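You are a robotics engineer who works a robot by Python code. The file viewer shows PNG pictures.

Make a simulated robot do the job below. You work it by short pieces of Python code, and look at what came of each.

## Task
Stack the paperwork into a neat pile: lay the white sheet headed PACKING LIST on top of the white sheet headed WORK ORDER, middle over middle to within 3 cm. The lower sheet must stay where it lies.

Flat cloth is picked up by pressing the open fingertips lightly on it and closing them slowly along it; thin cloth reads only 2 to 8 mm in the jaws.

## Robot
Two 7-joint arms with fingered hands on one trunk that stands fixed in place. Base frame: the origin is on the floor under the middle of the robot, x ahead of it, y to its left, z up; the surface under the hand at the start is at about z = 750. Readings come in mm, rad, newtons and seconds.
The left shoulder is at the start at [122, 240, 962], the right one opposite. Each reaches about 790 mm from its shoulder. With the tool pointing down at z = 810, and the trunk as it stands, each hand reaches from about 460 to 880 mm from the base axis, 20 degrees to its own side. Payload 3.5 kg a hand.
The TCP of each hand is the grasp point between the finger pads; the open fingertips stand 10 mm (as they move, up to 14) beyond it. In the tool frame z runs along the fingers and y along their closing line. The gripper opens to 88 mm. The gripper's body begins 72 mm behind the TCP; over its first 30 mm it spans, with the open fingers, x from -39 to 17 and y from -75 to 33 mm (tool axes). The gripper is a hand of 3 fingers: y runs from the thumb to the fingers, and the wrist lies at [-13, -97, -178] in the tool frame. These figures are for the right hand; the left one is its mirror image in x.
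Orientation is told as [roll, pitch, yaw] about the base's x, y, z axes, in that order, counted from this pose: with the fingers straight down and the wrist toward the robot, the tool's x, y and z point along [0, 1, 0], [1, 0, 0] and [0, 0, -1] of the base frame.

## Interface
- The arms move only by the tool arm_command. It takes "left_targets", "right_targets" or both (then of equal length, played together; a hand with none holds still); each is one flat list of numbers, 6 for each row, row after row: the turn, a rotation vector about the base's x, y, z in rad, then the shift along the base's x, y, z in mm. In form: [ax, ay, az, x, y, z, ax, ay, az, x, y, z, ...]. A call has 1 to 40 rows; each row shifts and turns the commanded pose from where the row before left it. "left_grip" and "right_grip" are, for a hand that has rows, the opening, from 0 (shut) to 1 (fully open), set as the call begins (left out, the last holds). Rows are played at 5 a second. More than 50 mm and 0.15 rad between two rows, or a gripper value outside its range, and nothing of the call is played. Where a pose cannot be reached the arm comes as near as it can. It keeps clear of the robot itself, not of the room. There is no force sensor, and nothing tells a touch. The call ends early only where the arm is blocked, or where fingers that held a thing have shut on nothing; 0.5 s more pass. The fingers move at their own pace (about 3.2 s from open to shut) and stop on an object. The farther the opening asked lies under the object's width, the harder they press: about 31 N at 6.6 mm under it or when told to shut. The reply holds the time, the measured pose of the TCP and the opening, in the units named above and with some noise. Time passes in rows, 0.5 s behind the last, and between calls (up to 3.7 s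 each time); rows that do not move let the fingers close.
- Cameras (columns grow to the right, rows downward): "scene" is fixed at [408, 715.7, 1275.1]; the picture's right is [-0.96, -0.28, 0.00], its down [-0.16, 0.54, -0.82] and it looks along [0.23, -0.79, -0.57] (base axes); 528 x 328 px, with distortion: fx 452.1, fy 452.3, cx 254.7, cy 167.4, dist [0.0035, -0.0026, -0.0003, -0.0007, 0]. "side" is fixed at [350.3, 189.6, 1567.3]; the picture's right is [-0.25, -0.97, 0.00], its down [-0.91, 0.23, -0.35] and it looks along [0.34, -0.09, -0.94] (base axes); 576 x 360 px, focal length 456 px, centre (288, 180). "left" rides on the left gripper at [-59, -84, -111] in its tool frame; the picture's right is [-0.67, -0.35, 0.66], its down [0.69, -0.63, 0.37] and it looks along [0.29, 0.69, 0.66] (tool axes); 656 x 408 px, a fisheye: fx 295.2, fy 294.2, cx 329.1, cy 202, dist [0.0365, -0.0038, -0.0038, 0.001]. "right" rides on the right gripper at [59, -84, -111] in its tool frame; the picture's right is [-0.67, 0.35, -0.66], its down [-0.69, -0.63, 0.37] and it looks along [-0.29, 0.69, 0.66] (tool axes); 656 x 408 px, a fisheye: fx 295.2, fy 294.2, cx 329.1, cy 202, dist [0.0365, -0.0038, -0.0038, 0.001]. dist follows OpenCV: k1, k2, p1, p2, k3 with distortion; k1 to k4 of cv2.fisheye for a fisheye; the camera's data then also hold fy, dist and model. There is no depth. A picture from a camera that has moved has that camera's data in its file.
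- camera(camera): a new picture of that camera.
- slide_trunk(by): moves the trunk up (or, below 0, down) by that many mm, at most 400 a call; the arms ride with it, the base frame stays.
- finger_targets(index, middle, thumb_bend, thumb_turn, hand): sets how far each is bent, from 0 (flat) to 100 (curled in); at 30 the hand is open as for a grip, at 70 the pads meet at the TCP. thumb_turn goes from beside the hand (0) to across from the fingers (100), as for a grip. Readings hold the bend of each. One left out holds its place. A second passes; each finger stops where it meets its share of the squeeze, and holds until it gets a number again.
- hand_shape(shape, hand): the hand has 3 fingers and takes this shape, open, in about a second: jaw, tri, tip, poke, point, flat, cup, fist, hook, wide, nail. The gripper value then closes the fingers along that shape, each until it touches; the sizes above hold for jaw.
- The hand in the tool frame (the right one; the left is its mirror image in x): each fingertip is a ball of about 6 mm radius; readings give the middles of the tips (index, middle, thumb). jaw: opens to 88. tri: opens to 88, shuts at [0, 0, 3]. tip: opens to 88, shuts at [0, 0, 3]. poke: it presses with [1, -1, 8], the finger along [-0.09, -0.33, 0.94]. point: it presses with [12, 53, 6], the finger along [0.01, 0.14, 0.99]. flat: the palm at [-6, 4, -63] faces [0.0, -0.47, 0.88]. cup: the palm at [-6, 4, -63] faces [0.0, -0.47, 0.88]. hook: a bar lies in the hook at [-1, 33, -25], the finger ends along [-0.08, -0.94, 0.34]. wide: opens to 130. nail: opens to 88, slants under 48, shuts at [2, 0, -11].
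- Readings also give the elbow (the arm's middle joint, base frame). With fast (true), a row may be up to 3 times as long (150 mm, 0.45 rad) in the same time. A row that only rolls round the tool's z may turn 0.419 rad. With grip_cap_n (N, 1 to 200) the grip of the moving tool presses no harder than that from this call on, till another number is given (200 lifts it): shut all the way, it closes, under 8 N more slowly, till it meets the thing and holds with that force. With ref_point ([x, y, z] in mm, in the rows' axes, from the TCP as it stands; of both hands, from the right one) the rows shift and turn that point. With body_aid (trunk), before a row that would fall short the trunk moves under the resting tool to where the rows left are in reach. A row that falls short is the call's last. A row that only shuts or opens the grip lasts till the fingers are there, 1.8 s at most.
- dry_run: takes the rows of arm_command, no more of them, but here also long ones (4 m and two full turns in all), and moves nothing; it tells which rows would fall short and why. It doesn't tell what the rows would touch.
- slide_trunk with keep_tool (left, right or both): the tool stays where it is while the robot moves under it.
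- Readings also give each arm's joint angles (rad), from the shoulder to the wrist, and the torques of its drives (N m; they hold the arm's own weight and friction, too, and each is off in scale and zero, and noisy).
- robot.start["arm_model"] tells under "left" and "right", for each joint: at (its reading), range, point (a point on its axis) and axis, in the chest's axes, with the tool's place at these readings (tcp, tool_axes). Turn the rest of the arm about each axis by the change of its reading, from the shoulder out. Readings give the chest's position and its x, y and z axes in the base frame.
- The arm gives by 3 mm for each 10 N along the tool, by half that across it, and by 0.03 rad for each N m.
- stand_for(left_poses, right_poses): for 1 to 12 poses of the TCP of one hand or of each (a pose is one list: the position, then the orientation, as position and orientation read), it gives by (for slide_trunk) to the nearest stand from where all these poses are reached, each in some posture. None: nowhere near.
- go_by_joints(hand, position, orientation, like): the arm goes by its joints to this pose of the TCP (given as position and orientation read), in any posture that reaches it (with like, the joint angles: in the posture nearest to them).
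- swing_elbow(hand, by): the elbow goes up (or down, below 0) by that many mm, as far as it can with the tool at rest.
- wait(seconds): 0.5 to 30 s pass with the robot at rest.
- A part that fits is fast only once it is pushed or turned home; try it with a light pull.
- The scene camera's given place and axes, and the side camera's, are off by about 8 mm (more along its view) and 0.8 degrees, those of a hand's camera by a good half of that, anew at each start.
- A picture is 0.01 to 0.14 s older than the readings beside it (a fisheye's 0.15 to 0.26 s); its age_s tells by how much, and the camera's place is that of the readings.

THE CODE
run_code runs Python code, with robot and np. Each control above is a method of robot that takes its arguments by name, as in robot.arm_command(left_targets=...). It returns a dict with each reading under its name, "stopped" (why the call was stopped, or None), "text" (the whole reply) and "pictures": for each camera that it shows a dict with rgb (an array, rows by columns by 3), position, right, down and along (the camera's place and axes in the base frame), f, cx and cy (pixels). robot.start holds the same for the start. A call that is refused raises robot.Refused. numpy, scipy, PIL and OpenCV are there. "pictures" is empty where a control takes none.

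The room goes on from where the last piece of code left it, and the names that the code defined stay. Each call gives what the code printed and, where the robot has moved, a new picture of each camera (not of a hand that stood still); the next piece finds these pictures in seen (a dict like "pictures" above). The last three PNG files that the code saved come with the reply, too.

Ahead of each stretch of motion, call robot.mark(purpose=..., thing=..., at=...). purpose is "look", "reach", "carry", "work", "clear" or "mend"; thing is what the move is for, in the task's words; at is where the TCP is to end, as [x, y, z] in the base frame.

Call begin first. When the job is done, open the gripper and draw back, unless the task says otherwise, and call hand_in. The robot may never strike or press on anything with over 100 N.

Request:
begin()

```text
The code runs in /workdir/runs/start0.
time: 0.0
left_position: [422.8, 329.3, 990.8]
left_orientation: [-0.002, 0.002, 0.0]
left_finger_gap: 88.0
left_shape: jaw
left_bend: [30.0, 30.0, 30.0, 97.0]
left_fingertips: [[-4.9, 49.6, 1.8], [9.1, 50.3, 3.3], [-0.2, -49.9, 1.6]]
left_joint angles: [0.141, 1.731, 1.037, 2.246, 2.375, -2.007, 1.499]
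left_joint torques: [3.38, 12.09, 3.92, -1.53, -0.27, 0.14, -0.01]
left_elbow: [167.2, 534.3, 1021.1]
right_position: [524.9, -67.8, 990.4]
right_orientation: [-0.003, 0.002, 0.001]
right_finger_gap: 87.5
right_shape: jaw
right_bend: [30.0, 30.0, 30.0, 97.0]
right_fingertips: [[4.8, 48.5, 2.8], [-8.6, 49.9, 2.8], [-0.4, -50.2, 0.9]]
right_joint angles: [2.327, 1.066, -1.255, 2.002, 2.128, -1.974, 2.101]
right_joint torques: [12.06, 1.75, 4.2, -2.5, -0.3, -0.1, 0.05]
right_elbow: [379.0, -360.8, 1124.3]
trunk travel left (down, up): [-73.0, 382.0]
chest position: [87.0, 0.7, 975.8]
chest axes: [[0.9267, -0.0004, -0.3759], [0.0, 1.0, -0.001], [0.3759, 0.0009, 0.9267]]
at 0 s; pictures: scene, right, left, side
```

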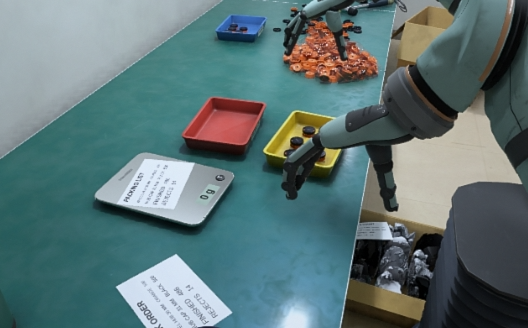

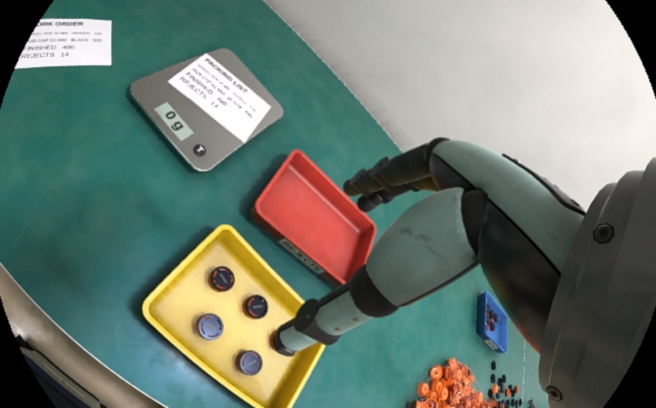

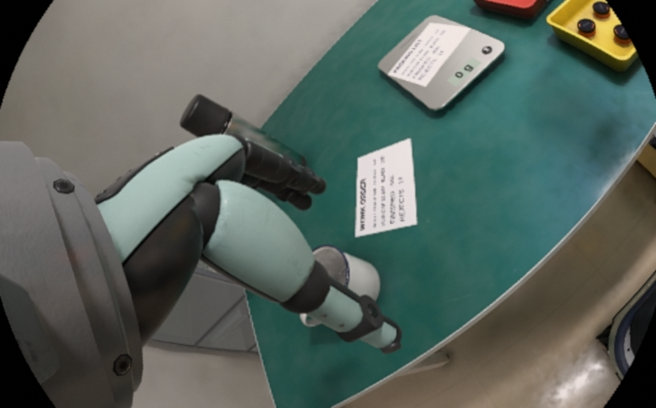

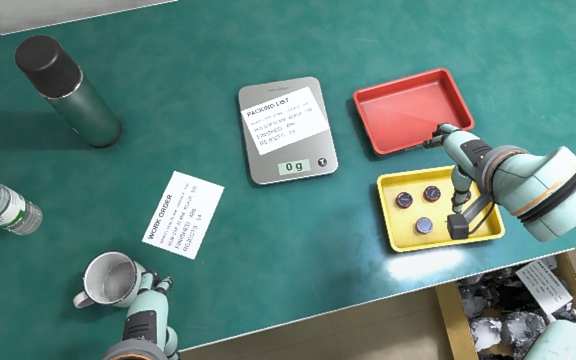

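```python
from PIL import Image
import cv2
S=robot.start
print(S.keys())
for k,p in S['pictures'].items():
    print(k,{a:(b if a!='rgb' else b.shape) for a,b in p.items()})
def crop(p,box,s,name):
    im=Image.fromarray(p['rgb']).crop(box)
    im=im.resize((im.width*s,im.height*s),Image.BICUBIC); im.save(name)
P=S['pictures']
crop(P['side'],(220,60,360,200),7,'a.png')
crop(P['scene'],(80,135,250,245),6,'b.png')
crop(P['right'],(115,35,300,185),6,'c.png')
print(S['arm_model'])
```

```text
dict_keys(['stopped', 'text', 'time', 'left_position', 'left_orientation', 'left_finger_gap', 'left_shape', 'left_bend', 'left_fingertips', 'left_joint angles', 'left_joint torques', 'left_elbow', 'right_position', 'right_orientation', 'right_finger_gap', 'right_shape', 'right_bend', 'right_fingertips', 'right_joint angles', 'right_joint torques', 'right_elbow', 'trunk travel left (down, up)', 'chest position', 'chest axes', 'pictures', 'arm_model'])
scene {'position': array([ 408. ,  715.7, 1275.1]), 'right': array([-0.9591, -0.2831,  0.    ]), 'down': array([-0.1606,  0.5443, -0.8234]), 'along': array([ 0.2331, -0.7897, -0.5675]), 'f': 452.1, 'cx': 254.7, 'cy': 167.4, 'fy': 452.3, 'dist': array([ 0.0035, -0.0026, -0.0003, -0.0007,  0.    ]), 'model': 'radial', 'age_s': 0.025, 'rgb': (328, 528, 3)}
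right {'position': array([ 439.8,   -7.9, 1099.9]), 'right': array([ 0.351 , -0.6681,  0.6561]), 'down': array([-0.6283, -0.6876, -0.364 ]), 'along': array([ 0.6943, -0.2845, -0.661 ]), 'f': 295.2, 'cx': 329.1, 'cy': 202.0, 'fy': 294.2, 'dist': array([ 0.0365, -0.0038, -0.0038,  0.001 ]), 'model': 'fisheye', 'age_s': 0.185, 'rgb': (408, 656, 3)}
left {'position': array([ 339. ,  270.8, 1101.3]), 'right': array([-0.3481, -0.6706, -0.655 ]), 'down': array([-0.6308,  0.6845, -0.3654]), 'along': array([ 0.6934,  0.2861, -0.6613]), 'f': 295.2, 'cx': 329.1, 'cy': 202.0, 'fy': 294.2, 'dist': array([ 0.0365, -0.0038, -0.0038,  0.001 ]), 'model': 'fisheye', 'age_s': 0.185, 'rgb': (408, 656, 3)}
side {'position': array([ 350.3,  189.6, 1567.3]), 'right': array([-0.2491, -0.9685,  0.    ]), 'down': array([-0.9055,  0.2329, -0.3547]), 'along': array([ 0.3435, -0.0883, -0.935 ]), 'f': 456.3, 'cx': 288.0, 'cy': 180.0, 'age_s': 0.016, 'rgb': (360, 576, 3)}
{'left': {'at': [0.14085, 1.73067, 1.03603, 2.24572, 2.37504, -2.00783, 1.49906], 'range': [[-1.15192, 2.96706], [-0.40143, 2.56563], [-2.56563, 2.56563], [0.03491, 2.51327], [-2.86234, 2.86234], [-2.86234, 2.86234], [-3.00197, 3.00197]], 'point': [[35.5, 172.0, 0.2], [38.3, 239.4, 0.5], [39.9, 328.5, 15.1], [54.9, 532.0, 75.4], [88.3, 483.8, 151.3], [143.9, 340.3, 270.0], [191.2, 340.3, 241.9]], 'axis': [[0.0016, -0.9551, -0.2964], [0.9895, -0.0413, 0.1384], [-0.0186, -0.9867, -0.1615], [0.9243, 0.0447, -0.379], [-0.286, 0.7386, -0.6104], [-0.8713, -0.0625, -0.4867], [-0.8595, -0.0012, 0.5112]], 'slides': [False, False, False, False, False, False, False], 'tcp': [301.0, 327.8, 142.1], 'tool_axes': [[-0.001, 1.0, 0.0008], [0.9255, 0.0006, 0.3788], [0.3788, 0.0011, -0.9255]]}, 'right': {'at': [2.3267, 1.06552, -1.25402, 2.00154, 2.12703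, -1.97344, 2.10085], 'range': [[-1.15192, 2.96706], [-0.40143, 2.56563], [-2.56563, 2.56563], [0.03491, 2.51327], [-2.86234, 2.86234], [-2.86234, 2.86234], [-3.00197, 3.00197]], 'point': [[35.6, -174.0, -0.1], [50.0, -231.5, 32.0], [97.2, -278.1, 93.3], [214.8, -362.3, 249.4], [233.6, -274.7, 283.8], [237.7, -81.9, 307.8], [285.0, -81.8, 279.7]], 'axis': [[-0.0009, -0.9556, 0.2946], [0.689, -0.2141, -0.6924], [0.5219, -0.5163, 0.679], [-0.8114, -0.0548, 0.582], [0.0213, 0.9922, 0.1232], [0.8112, 0.4387, 0.3867], [0.8597, 0.001, -0.5109]], 'slides': [False, False, False, False, False, False, False], 'tcp': [394.8, -69.0, 180.0], 'tool_axes': [[-0.0011, 1.0, 0.0], [0.9254, 0.001, 0.3791], [0.3791, 0.0004, -0.9254]]}}
at 0 s; pictures: a.png, b.png, c.png
```

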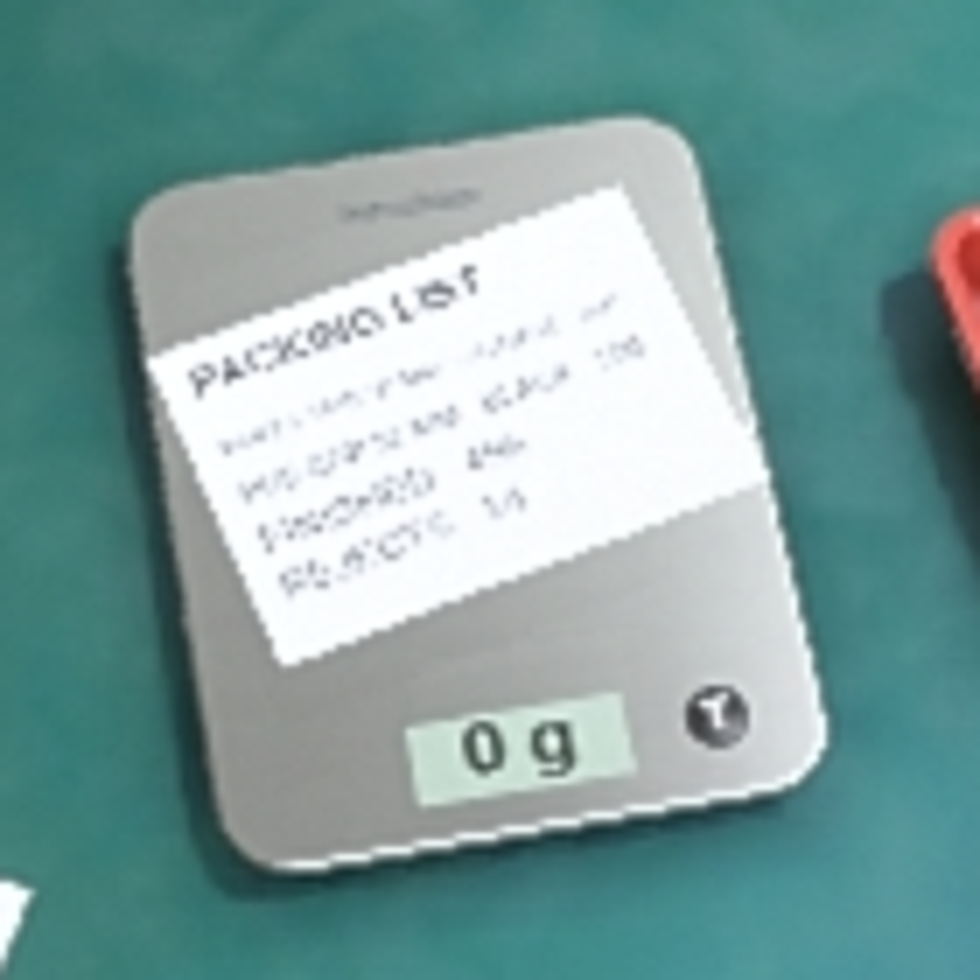

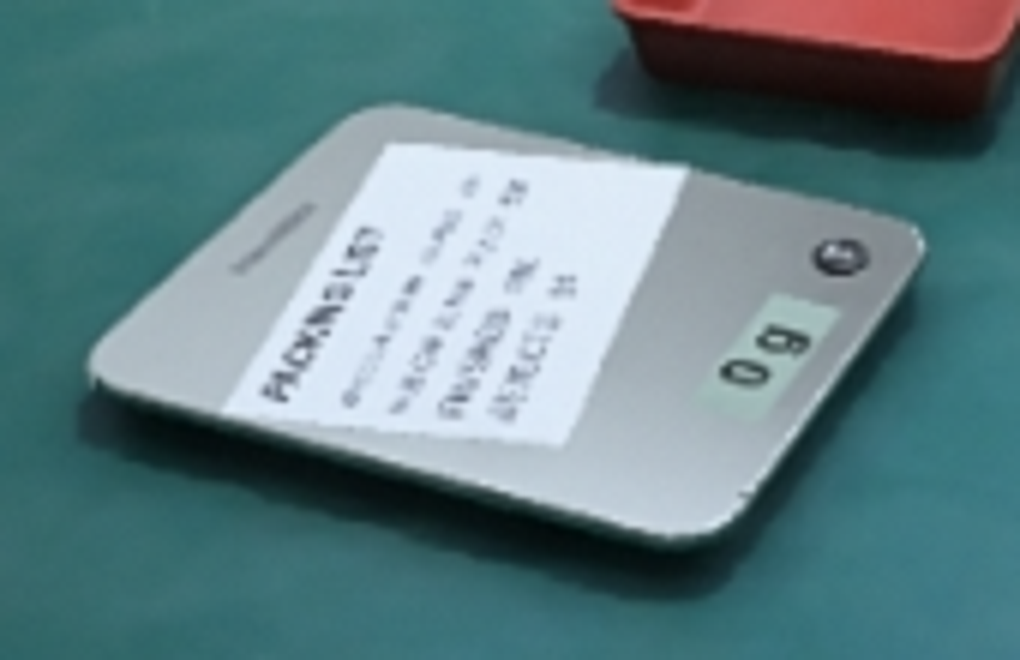

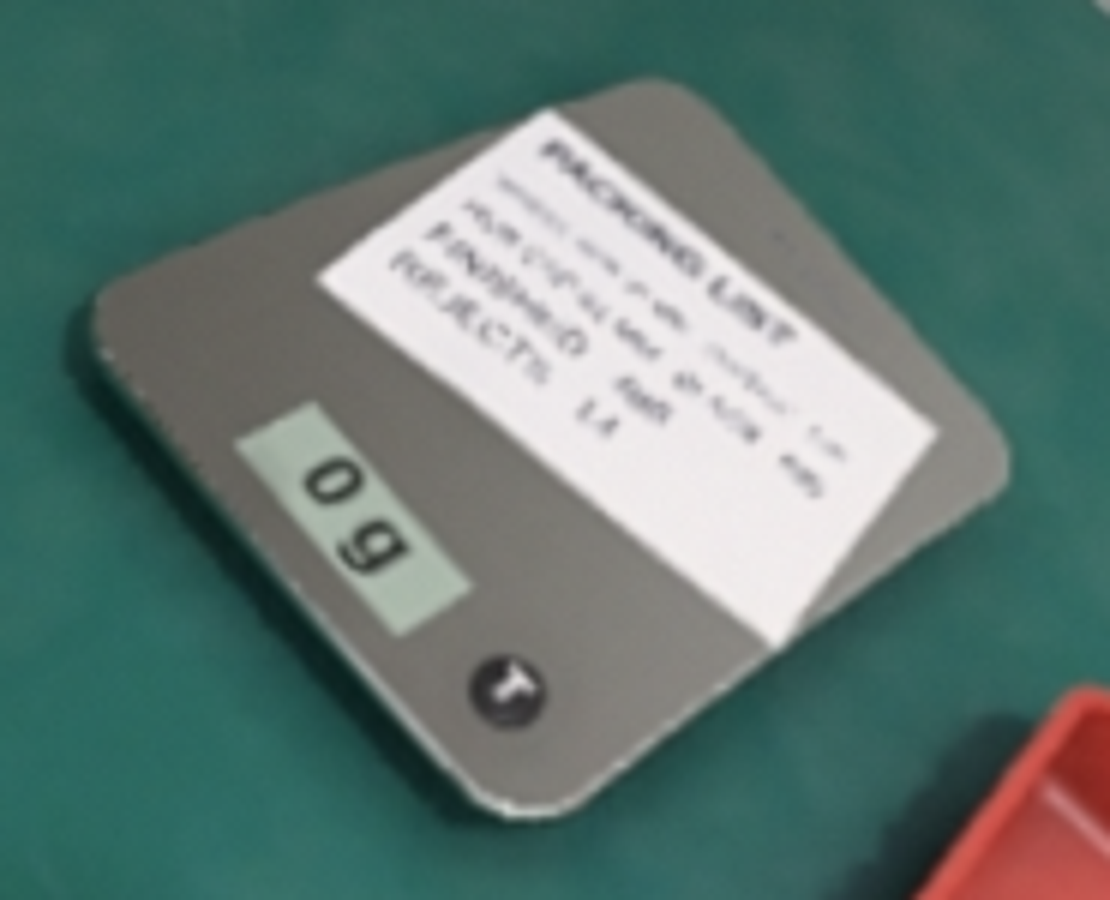

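```python
crop(P['side'],(125,155,245,275),8,'a.png')
crop(P['left'],(365,0,520,125),7,'b.png')
crop(P['left'],(335,125,445,250),8,'c.png')
```

```text
at 0 s; pictures: a.png, b.png, c.png
```

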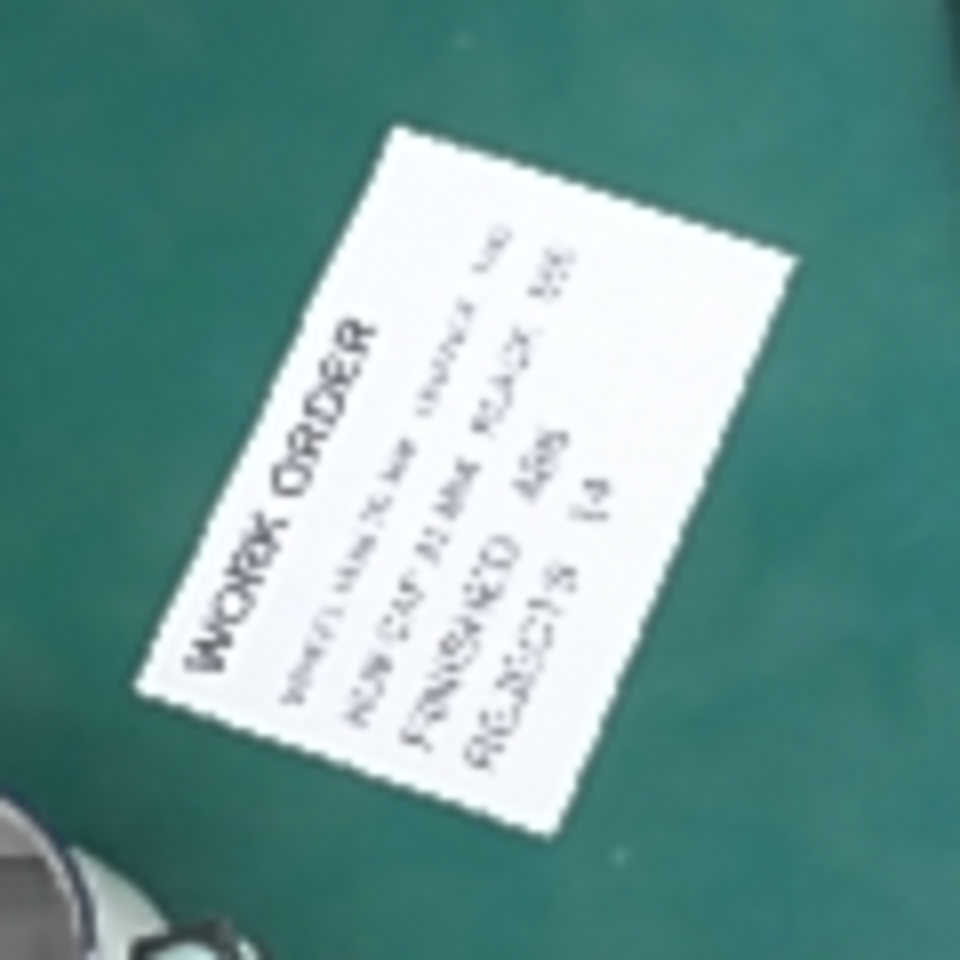

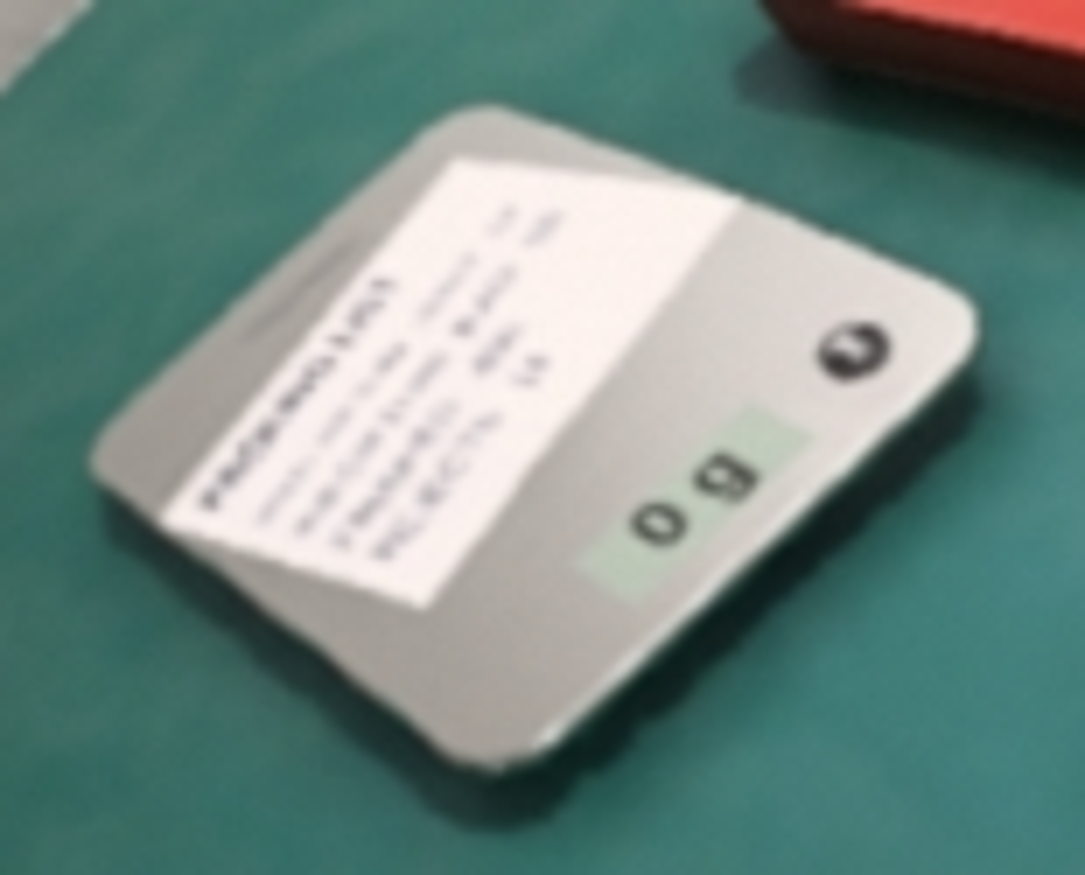

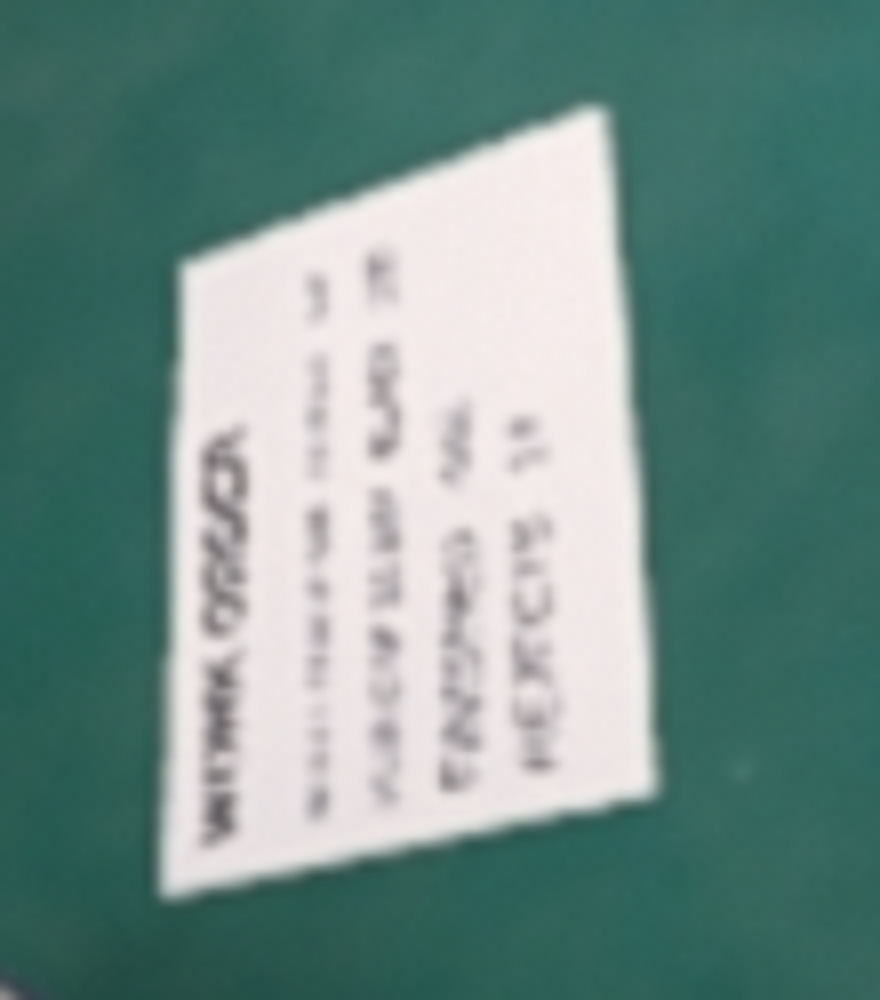

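```python
np.set_printoptions(precision=1,suppress=True,linewidth=150)
def Kd(p):
    return np.array([[p['f'],0,p['cx']],[0,p.get('fy',p['f']),p['cy']],[0,0,1.]])
def camR(p): return np.array([p['right'],p['down'],p['along']]).T
def ray_c(p,uv):
    uv=np.array(uv,float).reshape(1,1,2)
    m=p.get('model')
    if m=='fisheye': q=cv2.fisheye.undistortPoints(uv,Kd(p),np.array(p['dist'],float)).ravel()
    elif m=='radial': q=cv2.undistortPoints(uv,Kd(p),np.array(p['dist'],float)).ravel()
    else: q=(uv.ravel()-[p['cx'],p['cy']])/p['f']
    d=np.array([q[0],q[1],1]);return d/np.linalg.norm(d)
def ray(p,uv):
    d=camR(p)@ray_c(p,uv); return np.array(p['position'],float),d/np.linalg.norm(d)
def onz(p,uv,z):
    o,d=ray(p,uv); return o+d*(z-o[2])/d[2]
def proj_c(p,c):
    c=np.atleast_2d(c); m=p.get('model')
    if m=='fisheye':
        r=np.hypot(c[:,0],c[:,1]); th=np.arctan2(r,c[:,2]); k=p['dist']
        td=th*(1+k[0]*th**2+k[1]*th**4+k[2]*th**6+k[3]*th**8)
        return np.c_[p['cx']+p['f']*td*c[:,0]/r,p['cy']+p['fy']*td*c[:,1]/r]
    if m=='radial':
        return cv2.projectPoints(c.astype(float),np.zeros(3),np.zeros(3),Kd(p),np.array(p['dist'],float))[0].reshape(-1,2)
    return np.c_[p['cx']+p['f']*c[:,0]/c[:,2],p['cy']+p['f']*c[:,1]/c[:,2]]
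def proj(p,X):
    return proj_c(p,(np.atleast_2d(X)-p['position'])@camR(p))
def tri(rs):
    A=np.zeros((3,3));b=np.zeros(3)
    for o,d in rs:
        M=np.eye(3)-np.outer(d,d);A+=M;b+=M@o
    X=np.linalg.solve(A,b)
    return X,[np.linalg.norm(np.cross(X-o,d)) for o,d in rs]
def un(o,s,pts): return [None if q is None else (o[0]+q[0]/s-0.5,o[1]+q[1]/s-0.5) for q in pts]
# PL: TL,TR,BR,BL, T button, display corners TL TR BR BL ; WO: TL,TR,BR,BL
obs={'side':un((220,60),7,[(147,359),(620,183),(770,478),(283,668),(717,716),(405,728),(622,692),(636,772),(419,809)])+un((125,155),8,[(133,688),(396,123),(799,260),(552,838)]),
'scene':un((80,135),6,[(219,412),(387,143),(690,166),(566,446),(839,257),(690,395),(769,291),(842,309),(765,421)])+[None,(116,287),(176,254),(232,312)][:1]+[None]*3,
'right':un((115,35),6,[(549,108),(939,431),(779,652),(316,277),(508,692),(234,441),(312,401),(474,588),(401,637)])+[None]*4,
'left':un((365,0),7,[(160,521),(455,157),(745,198),(423,609),(853,350),None,(745,400),(817,433),None])+un((335,125),8,[(160,899),(182,264),(605,103),(660,795)])}
obs['scene'][10]=(116,287);obs['scene'][11]=(176,254);obs['scene'][12]=(232,312)
names='PTL PTR PBR PBL T d1 d2 d3 d4 WTL WTR WBR WBL'.split()
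for i,n in enumerate(names):
    rs=[ray(P[k],obs[k][i]) for k in obs if obs[k][i] is not None]
    X,e=tri(rs);print(n,X,np.array(e))
crop(P['scene'],(100,240,250,328),7,'a.png')
crop(P['right'],(0,0,130,90),8,'b.png')
```

```text
PTL [820.3 177.5 767.2] [12.2  6.9  6.6  2.4]
PTR [843.1  31.4 767.4] [12.4  6.9  6.9  3.3]
PBR [740.1  13.9 765.5] [10.9  5.8  6.4  3.3]
PBL [716.7 161.3 766.2] [11.5  6.4  6.7  2.9]
T [673.7  48.3 765.4] [10.8  6.2  6.2  3.8]
d1 [683.6 134.5 763.8] [ 9.5  8.5 10.3]
d2 [665.8  97.6 798.7] [27.2 18.8 23.9 10. ]
d3 [667.6  72.6 767.8] [14.1  9.3 19.6  0.9]
d4 [684.7 104.  726.7] [22.4  3.8 20. ]
WTL [595.6 400.7 770.1] [4.7 4.7]
WTR [737.9 329.7 739.7] [9.8 4.2 7.6]
WBR [680.2 239.7 737.8] [9.7 4.1 7.4]
WBL [555.5 322.2 734.5] [7.9 2.8 5.5]
at 0 s; pictures: a.png, b.png
```

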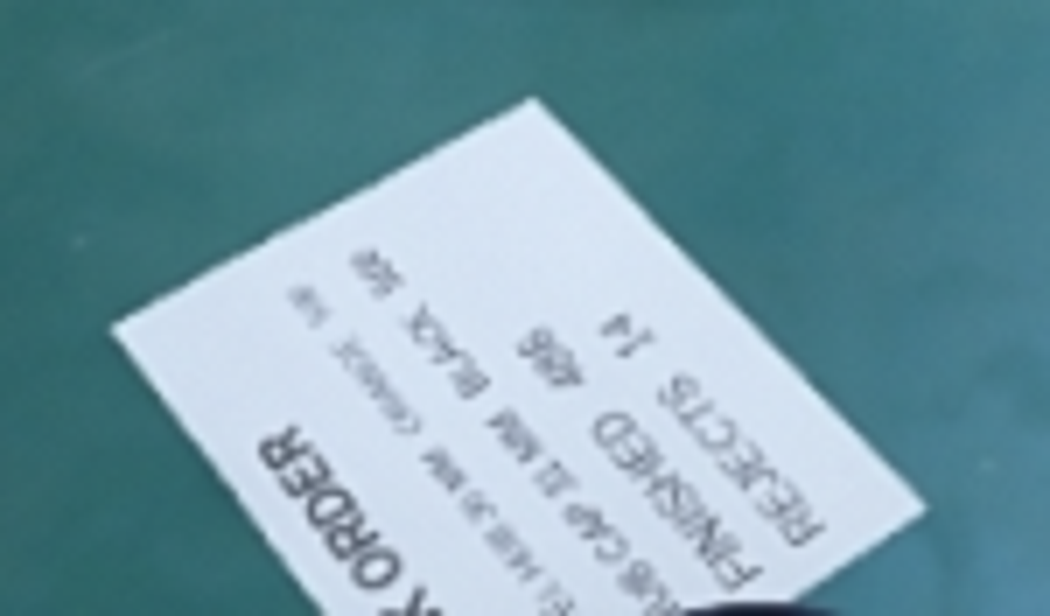

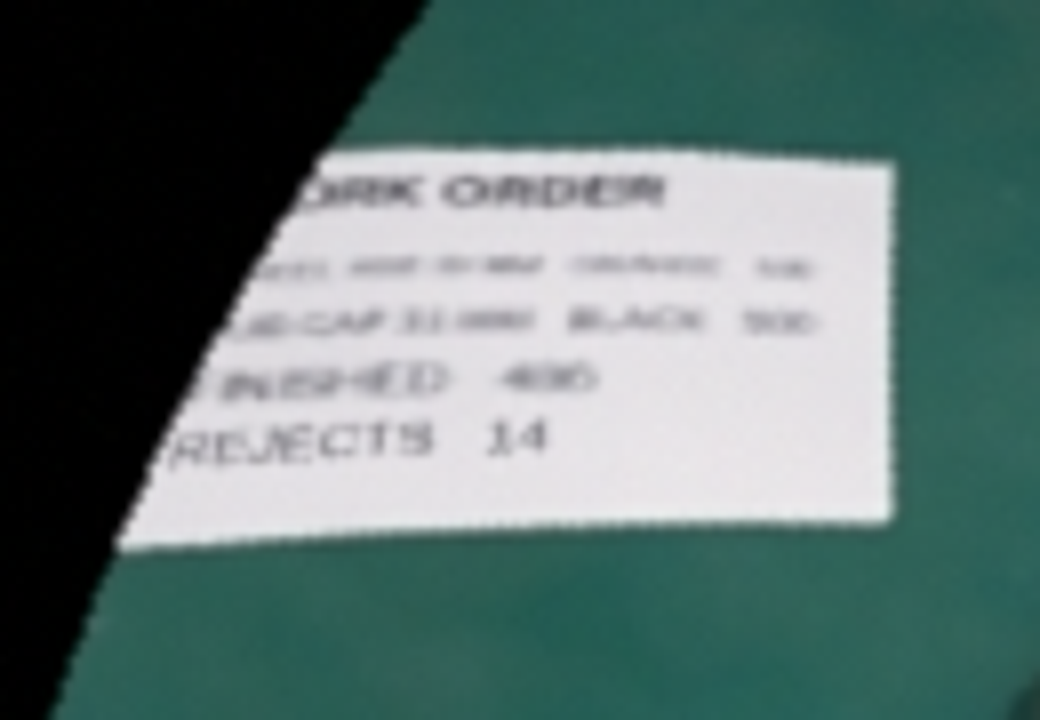

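```python
from scipy.spatial.transform import Rotation as Rot
from PIL import ImageDraw
R0=np.array([[0,1,0],[1,0,0],[0,0,-1.]]).T
def toolR(o): return Rot.from_euler('xyz',o).as_matrix()@R0
def tips(r,h):
    return np.array(r[h+'_position'])+np.array(r[h+'_fingertips'])@toolR(r[h+'_orientation']).T
def cropm(p,box,s,name,pts=None,ret=False):
    im=Image.fromarray(p['rgb']).crop(box)
    im=im.resize((int(im.width*s),int(im.height*s)),Image.BICUBIC)
    d=ImageDraw.Draw(im)
    if pts is not None:
        for u,v in proj(p,pts):
            x=(u+.5-box[0])*s;y=(v+.5-box[1])*s
            d.ellipse([x-3,y-3,x+3,y+3],outline='red')
    if ret: return im
    im.save(name)
T=np.vstack([tips(S,'left'),tips(S,'right')]);print(T)
cropm(P['scene'],(260,0,420,230),5,'a.png',T)
a=cropm(P['side'],(110,250,210,360),6,None,T,True);b=cropm(P['side'],(410,110,510,220),6,None,T,True)
im=Image.new('RGB',(1200,660));im.paste(a,(0,0));im.paste(b,(600,0));im.save('b.png')
cropm(P['left'],(160,80,440,380),3.5,'c.png',T)
```

```text
[[472.4 324.4 988.9]
 [473.1 338.4 987.4]
 [372.9 329.1 989.3]
 [573.4 -63.  987.5]
 [574.8 -76.4 987.5]
 [474.7 -68.3 989.6]]
at 0 s; pictures: a.png, b.png, c.png
```

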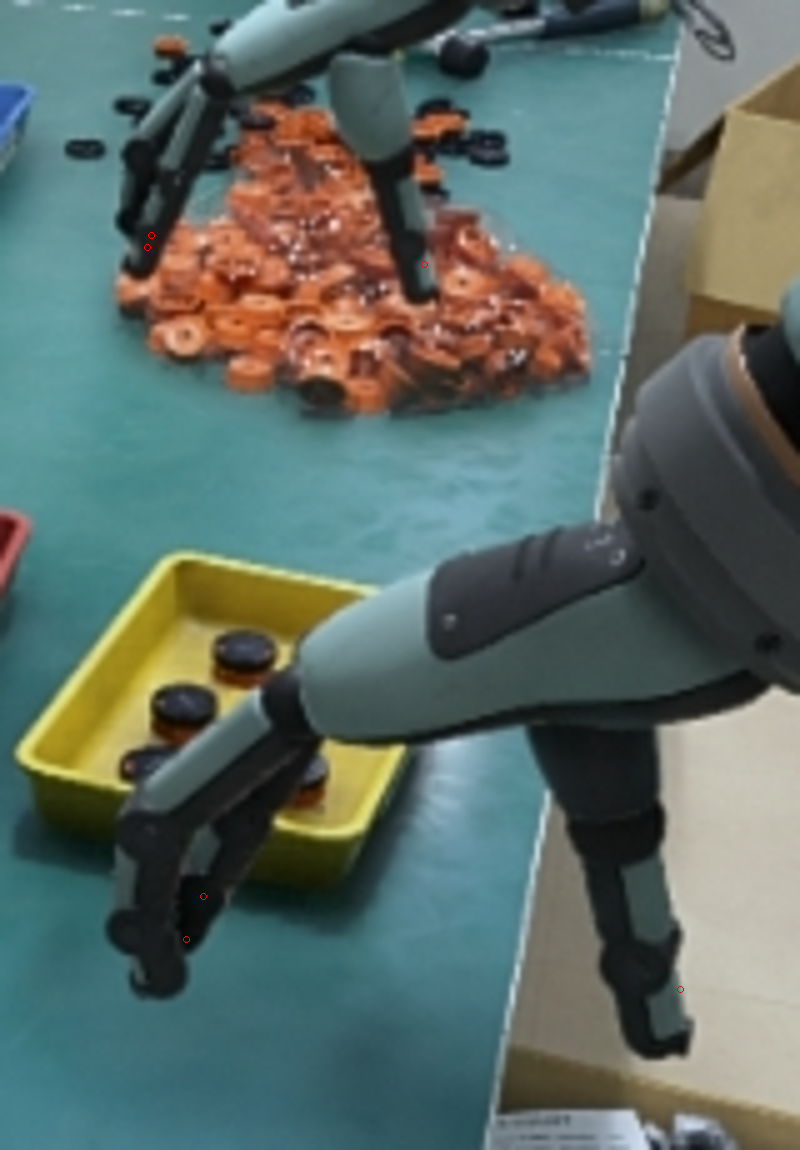

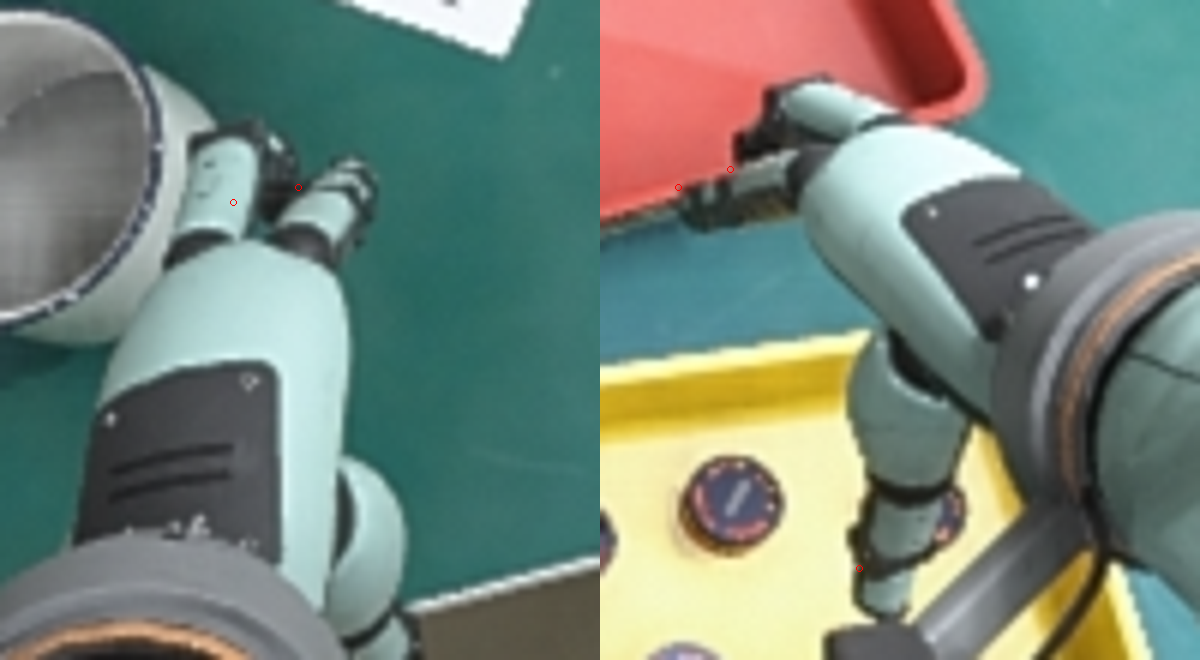

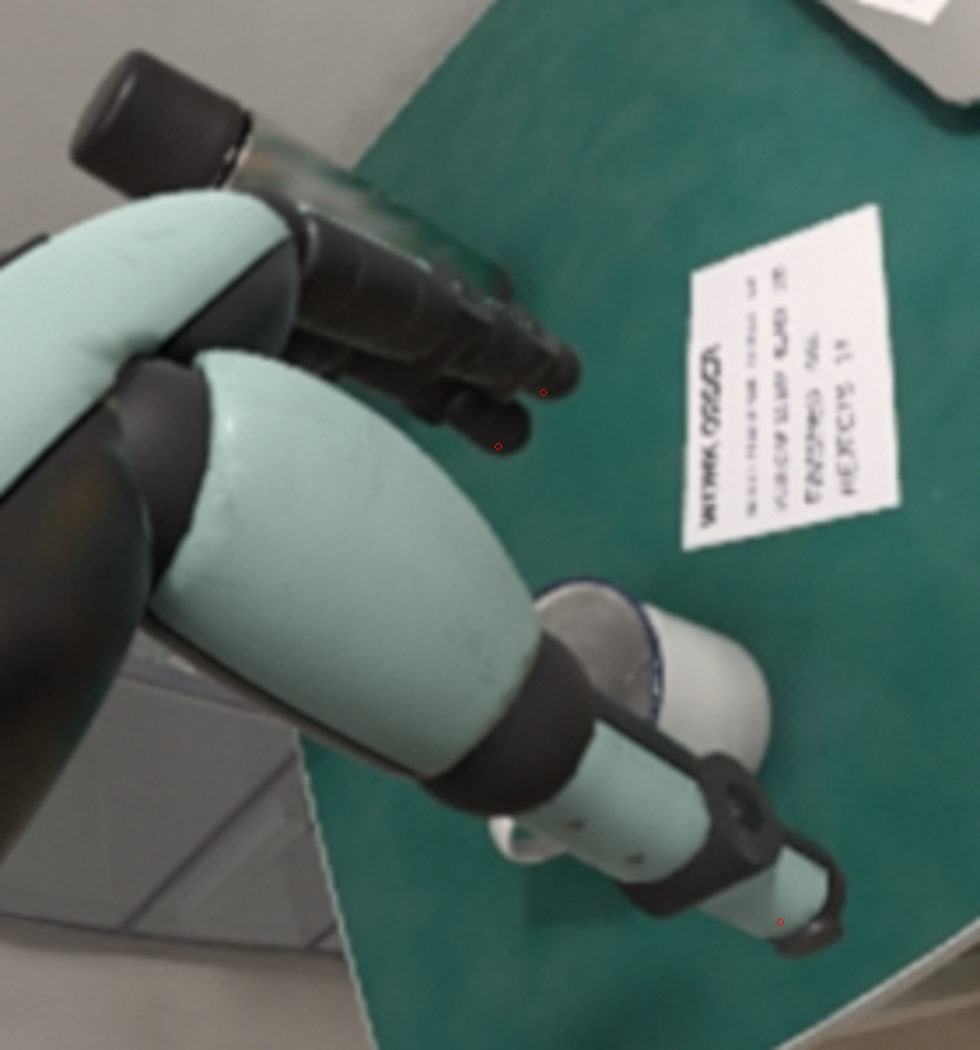

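```python
from scipy.optimize import least_squares
obs['scene'][10:13]=un((100,240),7,[(109,328),(533,95),(929,509)])
obs['right'][10:12]=un((0,0),8,[(895,162),(893,523)])
obs['left'][6]=None; obs['left'][7]=None
obs['left'][6:8]=un((365,0),7,[(745,400),(817,433)])
OB=[] # (cam, pic, name or xyz, uv, sigma)
for k in obs:
    for i,n in enumerate(names):
        if obs[k][i] is not None and n[0]!='d': OB.append((k,P[k],n,obs[k][i],0.4))
for j,uv in zip([0,1,2,3,5],un((260,0),5,[(182,925),(160,972),(655,1032),(140,263),(420,287)])): OB.append(('scene',P['scene'],T[j],uv,1.5))
for j,uv in zip([0,1,2],un((160,80),3.5,[(552,368),(503,427),(803,912)])): OB.append(('left',P['left'],T[j],uv,2))
for j,uv in zip([0,1],un((110,250),6,[(345,180),(275,165)])): OB.append(('side',P['side'],T[j],uv,3))
for j,uv in zip([3,4,5],un((410,110),6,[(100,205),(152,150),(280,595)])): OB.append(('side',P['side'],T[j],uv,3))
cams=['side','scene','left','right']
def corr(p,c):
    q=dict(p);R=camR(p);R2=R@Rot.from_rotvec(c[3:]).as_matrix()
    q['position']=np.array(p['position'])+R@c[:3];q['right'],q['down'],q['along']=R2.T;return q
def rect(c,w,h):
    u=np.array([np.cos(c[3]),np.sin(c[3]),0]);v=np.array([-u[1],u[0],0]);o=np.array(c[:3])
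    return np.array([o-u*w/2+v*h/2,o+u*w/2+v*h/2,o+u*w/2-v*h/2,o-u*w/2-v*h/2])
def pts(x):
    d=dict(zip(names[:4],rect(x[24:28],x[32],x[33])));d.update(zip(names[9:],rect(x[28:32],x[32],x[33])));d['T']=x[34:37];return d
def res(x):
    d=pts(x);r=[]
    for k,p,n,uv,s in OB:
        i=cams.index(k);X=d[n] if isinstance(n,str) else n
        r+=list((proj(corr(p,x[6*i:6*i+6]),X)[0]-uv)/s)
    for i,k in enumerate(cams):
        f=1 if i<2 else .55
        r+=list(x[6*i:6*i+3]/(np.array([5,5,8])*f))+list(x[6*i+3:6*i+6]/(0.009*f))
    return np.array(r)
x0=np.r_[np.zeros(24),780,96,767,-1.41,645,325,748,-.58,148,105,674,48,767]
def solve():
    global X,C
    f=least_squares(res,x0,x_scale='jac',loss='soft_l1');X=f.x
    sd=np.sqrt(np.diag(np.linalg.inv(f.jac.T@f.jac)))
    C={k:X[6*i:6*i+6] for i,k in enumerate(cams)}
    for k in cams: print(k,C[k][:3],np.degrees(C[k][3:]))
    print('PL',X[24:27],np.degrees(X[27]),sd[24:27]);print('WO',X[28:31],np.degrees(X[31]),sd[28:31]);print(X[32:],sd[32:],f.cost)
    return f
f=solve();print(f.fun)
for pose in ([780,96,780,0,0,np.radians(9)],[780,96,780,0,0,np.radians(-81)],[645,325,765,0,0,np.radians(57)],[645,325,765,0,0,np.radians(-33)]):
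    print(pose,robot.stand_for(left_poses=[list(map(float,pose))])['text'])
```

```text
side [-0.6  0.1 -7.7] [ 0.3 -0.7 -0.3]
scene [ 6.5 -5.7  2.4] [ 0.1 -0.2 -0.5]
left [-2.5  3.5  2.1] [0.1 0.4 0.1]
right [-4.   1.4 -0.1] [-0.3 -0.1 -0.1]
PL [777.9  98.8 768.6] -80.90867822224828 [2.8 1.9 2.5]
WO [640.4 329.4 750.2] -33.04389955090527 [2.  1.3 2.5]
[148.3 105.7 670.9  51.4 769.3] [1.  0.8 2.2 2.  2.5] 16.39690688718642
[ 0.1 -0.  -0.2  0.1  0.3  0.2  0.1 -0.1 -0.1 -0.4 -0.3  0.1  0.2  0.9 -0.5 -0.8  0.2 -0.3 -0.2  0.8 -0.  -0.6 -0.1  0.3 -0.3  0.3  0.1 -0.2 -0.3
 -0.5  0.7  0.6  0.  -0.7 -0.  -0.3  0.8  0.7 -0.5 -0.6 -0.4  0.7  0.  -0.2  0.1  0.3  0.  -0.3 -1.5  0.1 -0.1 -0.2  0.3 -0.8  0.4 -0.3  0.4  0.4
  0.4 -0.1  0.2  0.3  0.3  0.4 -0.8 -0.  -0.1  0.5  0.4  0.   0.4 -0.5  0.3  0.5 -0.1 -0.1 -0.2  0.8  0.1  0.3 -0.5 -1.1 -0.1  0.3  0.2  1.9  0.4
  0.   0.4  2.1  0.3 -0.6 -0.1  0.  -1.   0.5 -1.3 -0.6  1.3 -1.1  0.3  0.2 -0.3 -1.1 -0.9  1.3  0.5  0.3  1.5  0.2 -1.5  0.5 -0.  -0.9 -0.2 -0.3]
[780, 96, 780, 0, 0, np.float64(0.15707963267948966)] by: None
[780, 96, 780, 0, 0, np.float64(-1.413716694115407)] by: None
[645, 325, 765, 0, 0, np.float64(0.9948376736367679)] by: 0.0
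[645, 325, 765, 0, 0, np.float64(-0.5759586531581288)] by: 0.0
at 0 s; pictures: scene, side
```

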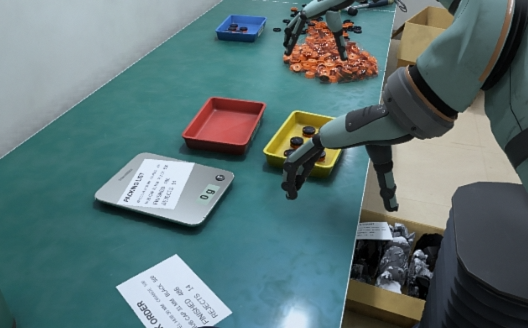

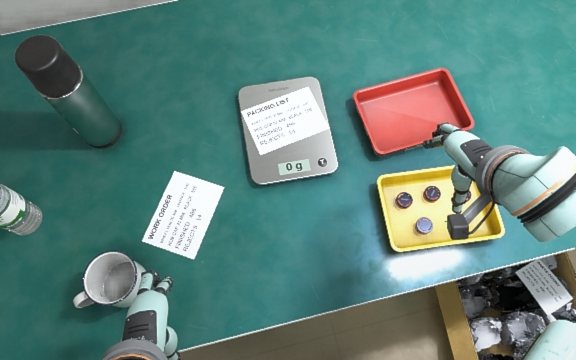

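```python
def Rz(a): return Rot.from_euler('z',a,degrees=True).as_matrix()
def eul(R): return Rot.from_matrix(R@R0.T).as_euler('xyz')
def tilted(yaw,tilt,tdir):
    # fingers lean toward heading tdir
    ax=np.array([np.sin(np.radians(tdir)),-np.cos(np.radians(tdir)),0])
    return Rot.from_rotvec(ax*np.radians(tilt)).as_matrix()@Rz(yaw)@R0
p0=np.array(S['left_position']);Rs=toolR(S['left_orientation'])
def dr(poses,p=None,R=None):
    p=p0 if p is None else p;R=Rs if R is None else R;rows=[]
    for q,Q in poses:
        rows+=list(Rot.from_matrix(Q@R.T).as_rotvec())+list(np.array(q)-p);p=np.array(q);R=Q
    return robot.dry_run(left_targets=[float(v) for v in rows])['text']
for yaw,tilt,x in [(9,0,778),(9,0,765),(9,5,778),(9,10,778),(-81,10,778),(-81,15,778),(-81,20,778),(-81,25,778),(-81,30,778)]:
    R=tilted(yaw,tilt,9);w=np.array([x,99,780])+R@[13,-97,-178]
    print(yaw,tilt,x,w,np.linalg.norm(w-[122,240,962]).round(),robot.stand_for(left_poses=[[float(x),99.,780.]+[float(v) for v in eul(R)]])['text'])
    print('   ',dr([([x,99,830],R),([x,99,780],R)]))
```

```text
9 0 778 [680.2  96.7 958. ] 576.0 by: None
    every row is in reach
left fingertips at the last pose, as now bent (base frame): [[826.0, 101.0, 780.0], [825.0, 115.0, 779.0], [727.0, 91.0, 781.0]]
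9 0 765 [667.2  96.7 958. ] 564.0 by: None
    every row is in reach
left fingertips at the last pose, as now bent (base frame): [[813.0, 101.0, 780.0], [812.0, 115.0, 779.0], [714.0, 91.0, 781.0]]
9 5 778 [665.2  94.3 948.9] 563.0 by: None
    every row is in reach
left fingertips at the last pose, as now bent (base frame): [[826.0, 101.0, 784.0], [825.0, 115.0, 783.0], [728.0, 91.0, 776.0]]
9 10 778 [651.1  92.1 938.5] 550.0 by: 0.0
    every row is in reach
left fingertips at the last pose, as now bent (base frame): [[826.0, 101.0, 788.0], [825.0, 115.0, 788.0], [728.0, 91.0, 772.0]]
-81 10 778 [744.9 192.  957.6] 625.0 by: None
    left hand would fall short: row 1, 2 (row 1: the arm is stretched; short by 8.0 mm and 0.017 rad; the last pose is in reach with the trunk moved by -50.0 mm; with body_aid the robot looks for a place from which the rows are in reach)
left fingertips at the last pose, as now bent (base frame): [[780.0, 50.0, 779.0], [794.0, 51.0, 781.0], [769.0, 148.0, 781.0]]
-81 15 778 [729.7 189.6 955.3] 610.0 by: None
    every row is in reach
left fingertips at the last pose, as now bent (base frame): [[780.0, 50.0, 779.0], [794.0, 51.0, 781.0], [769.0, 148.0, 781.0]]
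-81 20 778 [714.8 187.2 951.7] 595.0 by: None
    every row is in reach
left fingertips at the last pose, as now bent (base frame): [[781.0, 50.0, 778.0], [794.0, 51.0, 782.0], [769.0, 148.0, 781.0]]
-81 25 778 [700.2 184.9 946.8] 581.0 by: None
    every row is in reach
left fingertips at the last pose, as now bent (base frame): [[781.0, 50.0, 778.0], [794.0, 51.0, 783.0], [769.0, 148.0, 781.0]]
-81 30 778 [686.  182.6 940.7] 567.0 by: None
    every row is in reach
left fingertips at the last pose, as now bent (base frame): [[781.0, 50.0, 778.0], [794.0, 51.0, 784.0], [769.0, 148.0, 781.0]]
at 0 s; pictures: scene, side
```

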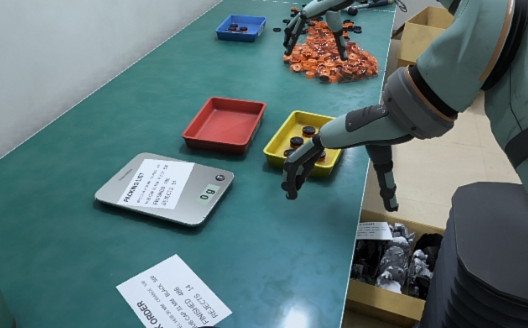

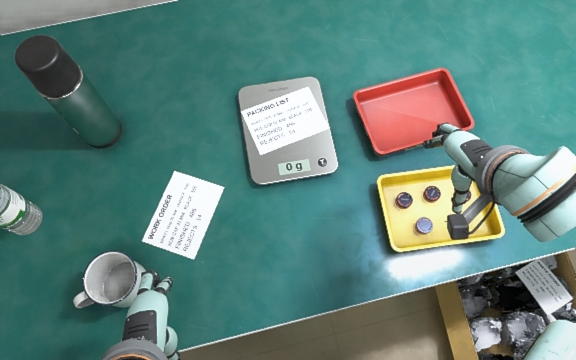

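```python
from scipy.spatial.transform import Slerp
from scipy.special import comb
cp=p0.copy();cR=Rs.copy();LOG=[]
def path(ctrl,R1,n,ease=True):
    Pn=np.array([cp]+[np.array(c,float) for c in ctrl]);m=len(Pn)-1
    t=np.linspace(0,1,n+1)
    if ease: t=0.3*t+0.7*(3*t**2-2*t**3)
    B=np.array([comb(m,i)*t**i*(1-t)**(m-i) for i in range(m+1)]).T@Pn
    rv=Rot.from_matrix(R1@cR.T).as_rotvec()
    return np.c_[np.outer(np.diff(t),rv),np.diff(B,axis=0)]
def rep(r):
    with np.printoptions(precision=2):
        print('t',r['time'],'stop',r['stopped'],'cmd',cp,'pos',r['left_position'],r['left_orientation'],'gap',r['left_finger_gap'],r['left_bend'])
        print('  tips',r['left_fingertips'],'z',tips(r,'left')[:,2],'tq',r['left_joint torques'])
def play(rows,grip=None,**kw):
    global cp,cR
    rows=np.array(rows,float).reshape(-1,6)
    if grip is not None: kw['left_grip']=float(grip)
    r=robot.arm_command(left_targets=[float(v) for v in rows.ravel()],**kw)
    for w in rows: cp=cp+w[3:];cR=Rot.from_rotvec(w[:3]).as_matrix()@cR
    LOG.append((cp.copy(),r));rep(r);return r
Rp=Rz(9.1)@R0
rows=path([[740,125,930],[778,97.5,815]],Rp,15)
print(np.linalg.norm(rows[:,3:],axis=1).max())
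print(dr([([778,97.5,815],Rp),([778,97.5,778],Rp),([770,105,840],Rp),([710,215,845],Rz(33)@R0),([640,329,820],Rz(57)@R0),([640,329,762],Rz(57)@R0)]))
d=robot.dry_run(left_targets=[float(v) for v in rows.ravel()])['text'];print(d)
if 'every row' in d:
    robot.mark(purpose='reach',thing='white sheet headed PACKING LIST',at=[778,98,780])
    r=play(rows,0.73);print(r['text'],r['pictures'].keys())
```

```text
48.21516993308974
every row is in reach
left fingertips at the last pose, as now bent (base frame): [[670.0, 367.0, 762.0], [658.0, 375.0, 761.0], [612.0, 287.0, 763.0]]
every row is in reach
left fingertips at the last pose, as now bent (base frame): [[826.0, 100.0, 815.0], [825.0, 114.0, 814.0], [727.0, 89.0, 816.0]]
t 4.8 stop None cmd [778.   97.5 815. ] pos [777.0, 96.3, 818.5] [0.005, 0.002, 0.154] gap 63.8 [41.0, 41.0, 42.0, 99.0]
  tips [[-4.9, 36.5, 3.4], [8.9, 37.4, 3.1], [0.5, -38.0, 1.5]] z [815.   815.37 817.08] tq [16.75, 6.16, 4.19, 1.72, -0.21, 0.2, -0.02]
time: 4.8
left_position: [777.0, 96.3, 818.5]
left_orientation: [0.005, 0.002, 0.154]
left_finger_gap: 63.8
left_shape: jaw
left_bend: [41.0, 41.0, 42.0, 99.0]
left_fingertips: [[-4.9, 36.5, 3.4], [8.9, 37.4, 3.1], [0.5, -38.0, 1.5]]
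left_joint angles: [1.723, 0.506, -0.766, 0.965, 1.169, -1.691, 1.344]
left_joint torques: [16.75, 6.16, 4.19, 1.72, -0.21, 0.2, -0.02]
left_elbow: [442.1, 255.0, 936.8]
right_position: [524.2, -67.5, 991.0]
right_orientation: [-0.003, 0.003, 0.001]
right_finger_gap: 87.7
right_shape: jaw
right_bend: [30.0, 30.0, 30.0, 97.0]
right_fingertips: [[4.8, 48.5, 2.8], [-8.6, 49.9, 2.8], [-0.4, -50.2, 0.9]]
right_joint angles: [2.335, 1.066, -1.255, 2.005, 2.135, -1.977, 2.107]
right_joint torques: [11.76, 1.11, 4.9, -2.19, -0.32, -0.08, 0.08]
right_elbow: [379.0, -360.8, 1124.3]
left joints allow a turn about the tool's z of: [1.047, -0.698]
trunk travel left (down, up): [-73.0, 382.0]
chest position: [88.2, -0.3, 974.8]
chest axes: [[0.9256, 0.0001, -0.3785], [0.0, 1.0, 0.0002], [0.3785, -0.0002, 0.9256]] dict_keys([])
at 5 s; pictures: scene, left, side
```

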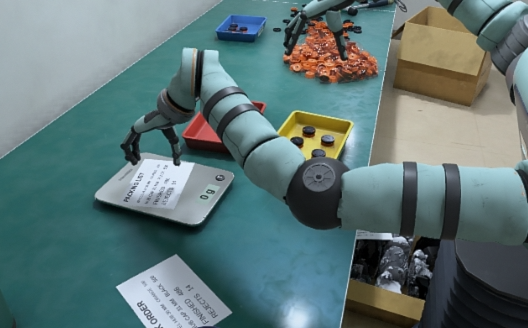

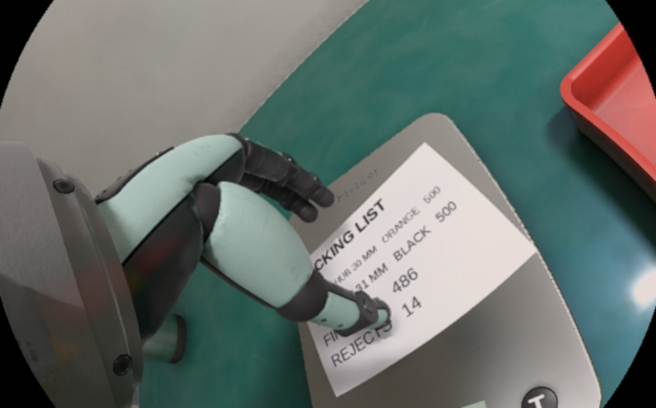

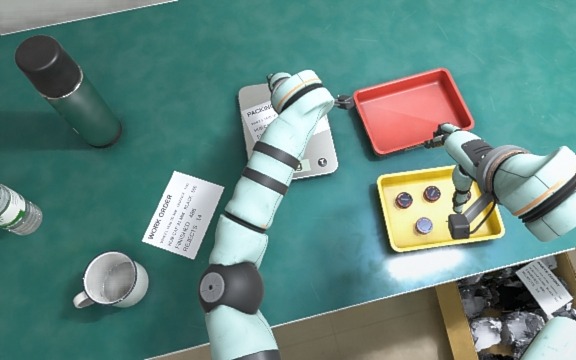

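```python
def snap(ks=('left','scene','right','side')):
    Q={}
    for k in ks:
        r=robot.camera(camera=k);Q[k]=r['pictures'][k]
    return Q,r
Q1,r1=snap();print(r1['text'])
def cc(k,Q): return corr(Q[k],C[k])
rr=r1 if 'left_position' in r1 else LOG[-1][1]
T1=tips(rr,'left');D=np.array(list(pts(X).values()))
print({a:b for a,b in Q1['left'].items() if a!='rgb'})
cropm(cc('left',Q1),(270,120,580,408),4,'a.png',np.vstack([T1,D]))
cropm(cc('scene',Q1),(90,100,240,230),7,'b.png',np.vstack([T1,D]))
cropm(cc('right',Q1),(115,0,300,180),6,'c.png',np.vstack([T1,D]))
```

```text
taken
{'position': array([702.5,  24.4, 928.7]), 'right': array([-0.2, -0.7, -0.7]), 'down': array([-0.7,  0.6, -0.4]), 'along': array([ 0.6,  0.4, -0.7]), 'f': 295.2, 'cx': 329.1, 'cy': 202.0, 'fy': 294.2, 'dist': array([ 0., -0., -0.,  0.]), 'model': 'fisheye', 'age_s': 0.166}
at 5 s; pictures: a.png, b.png, c.png
```

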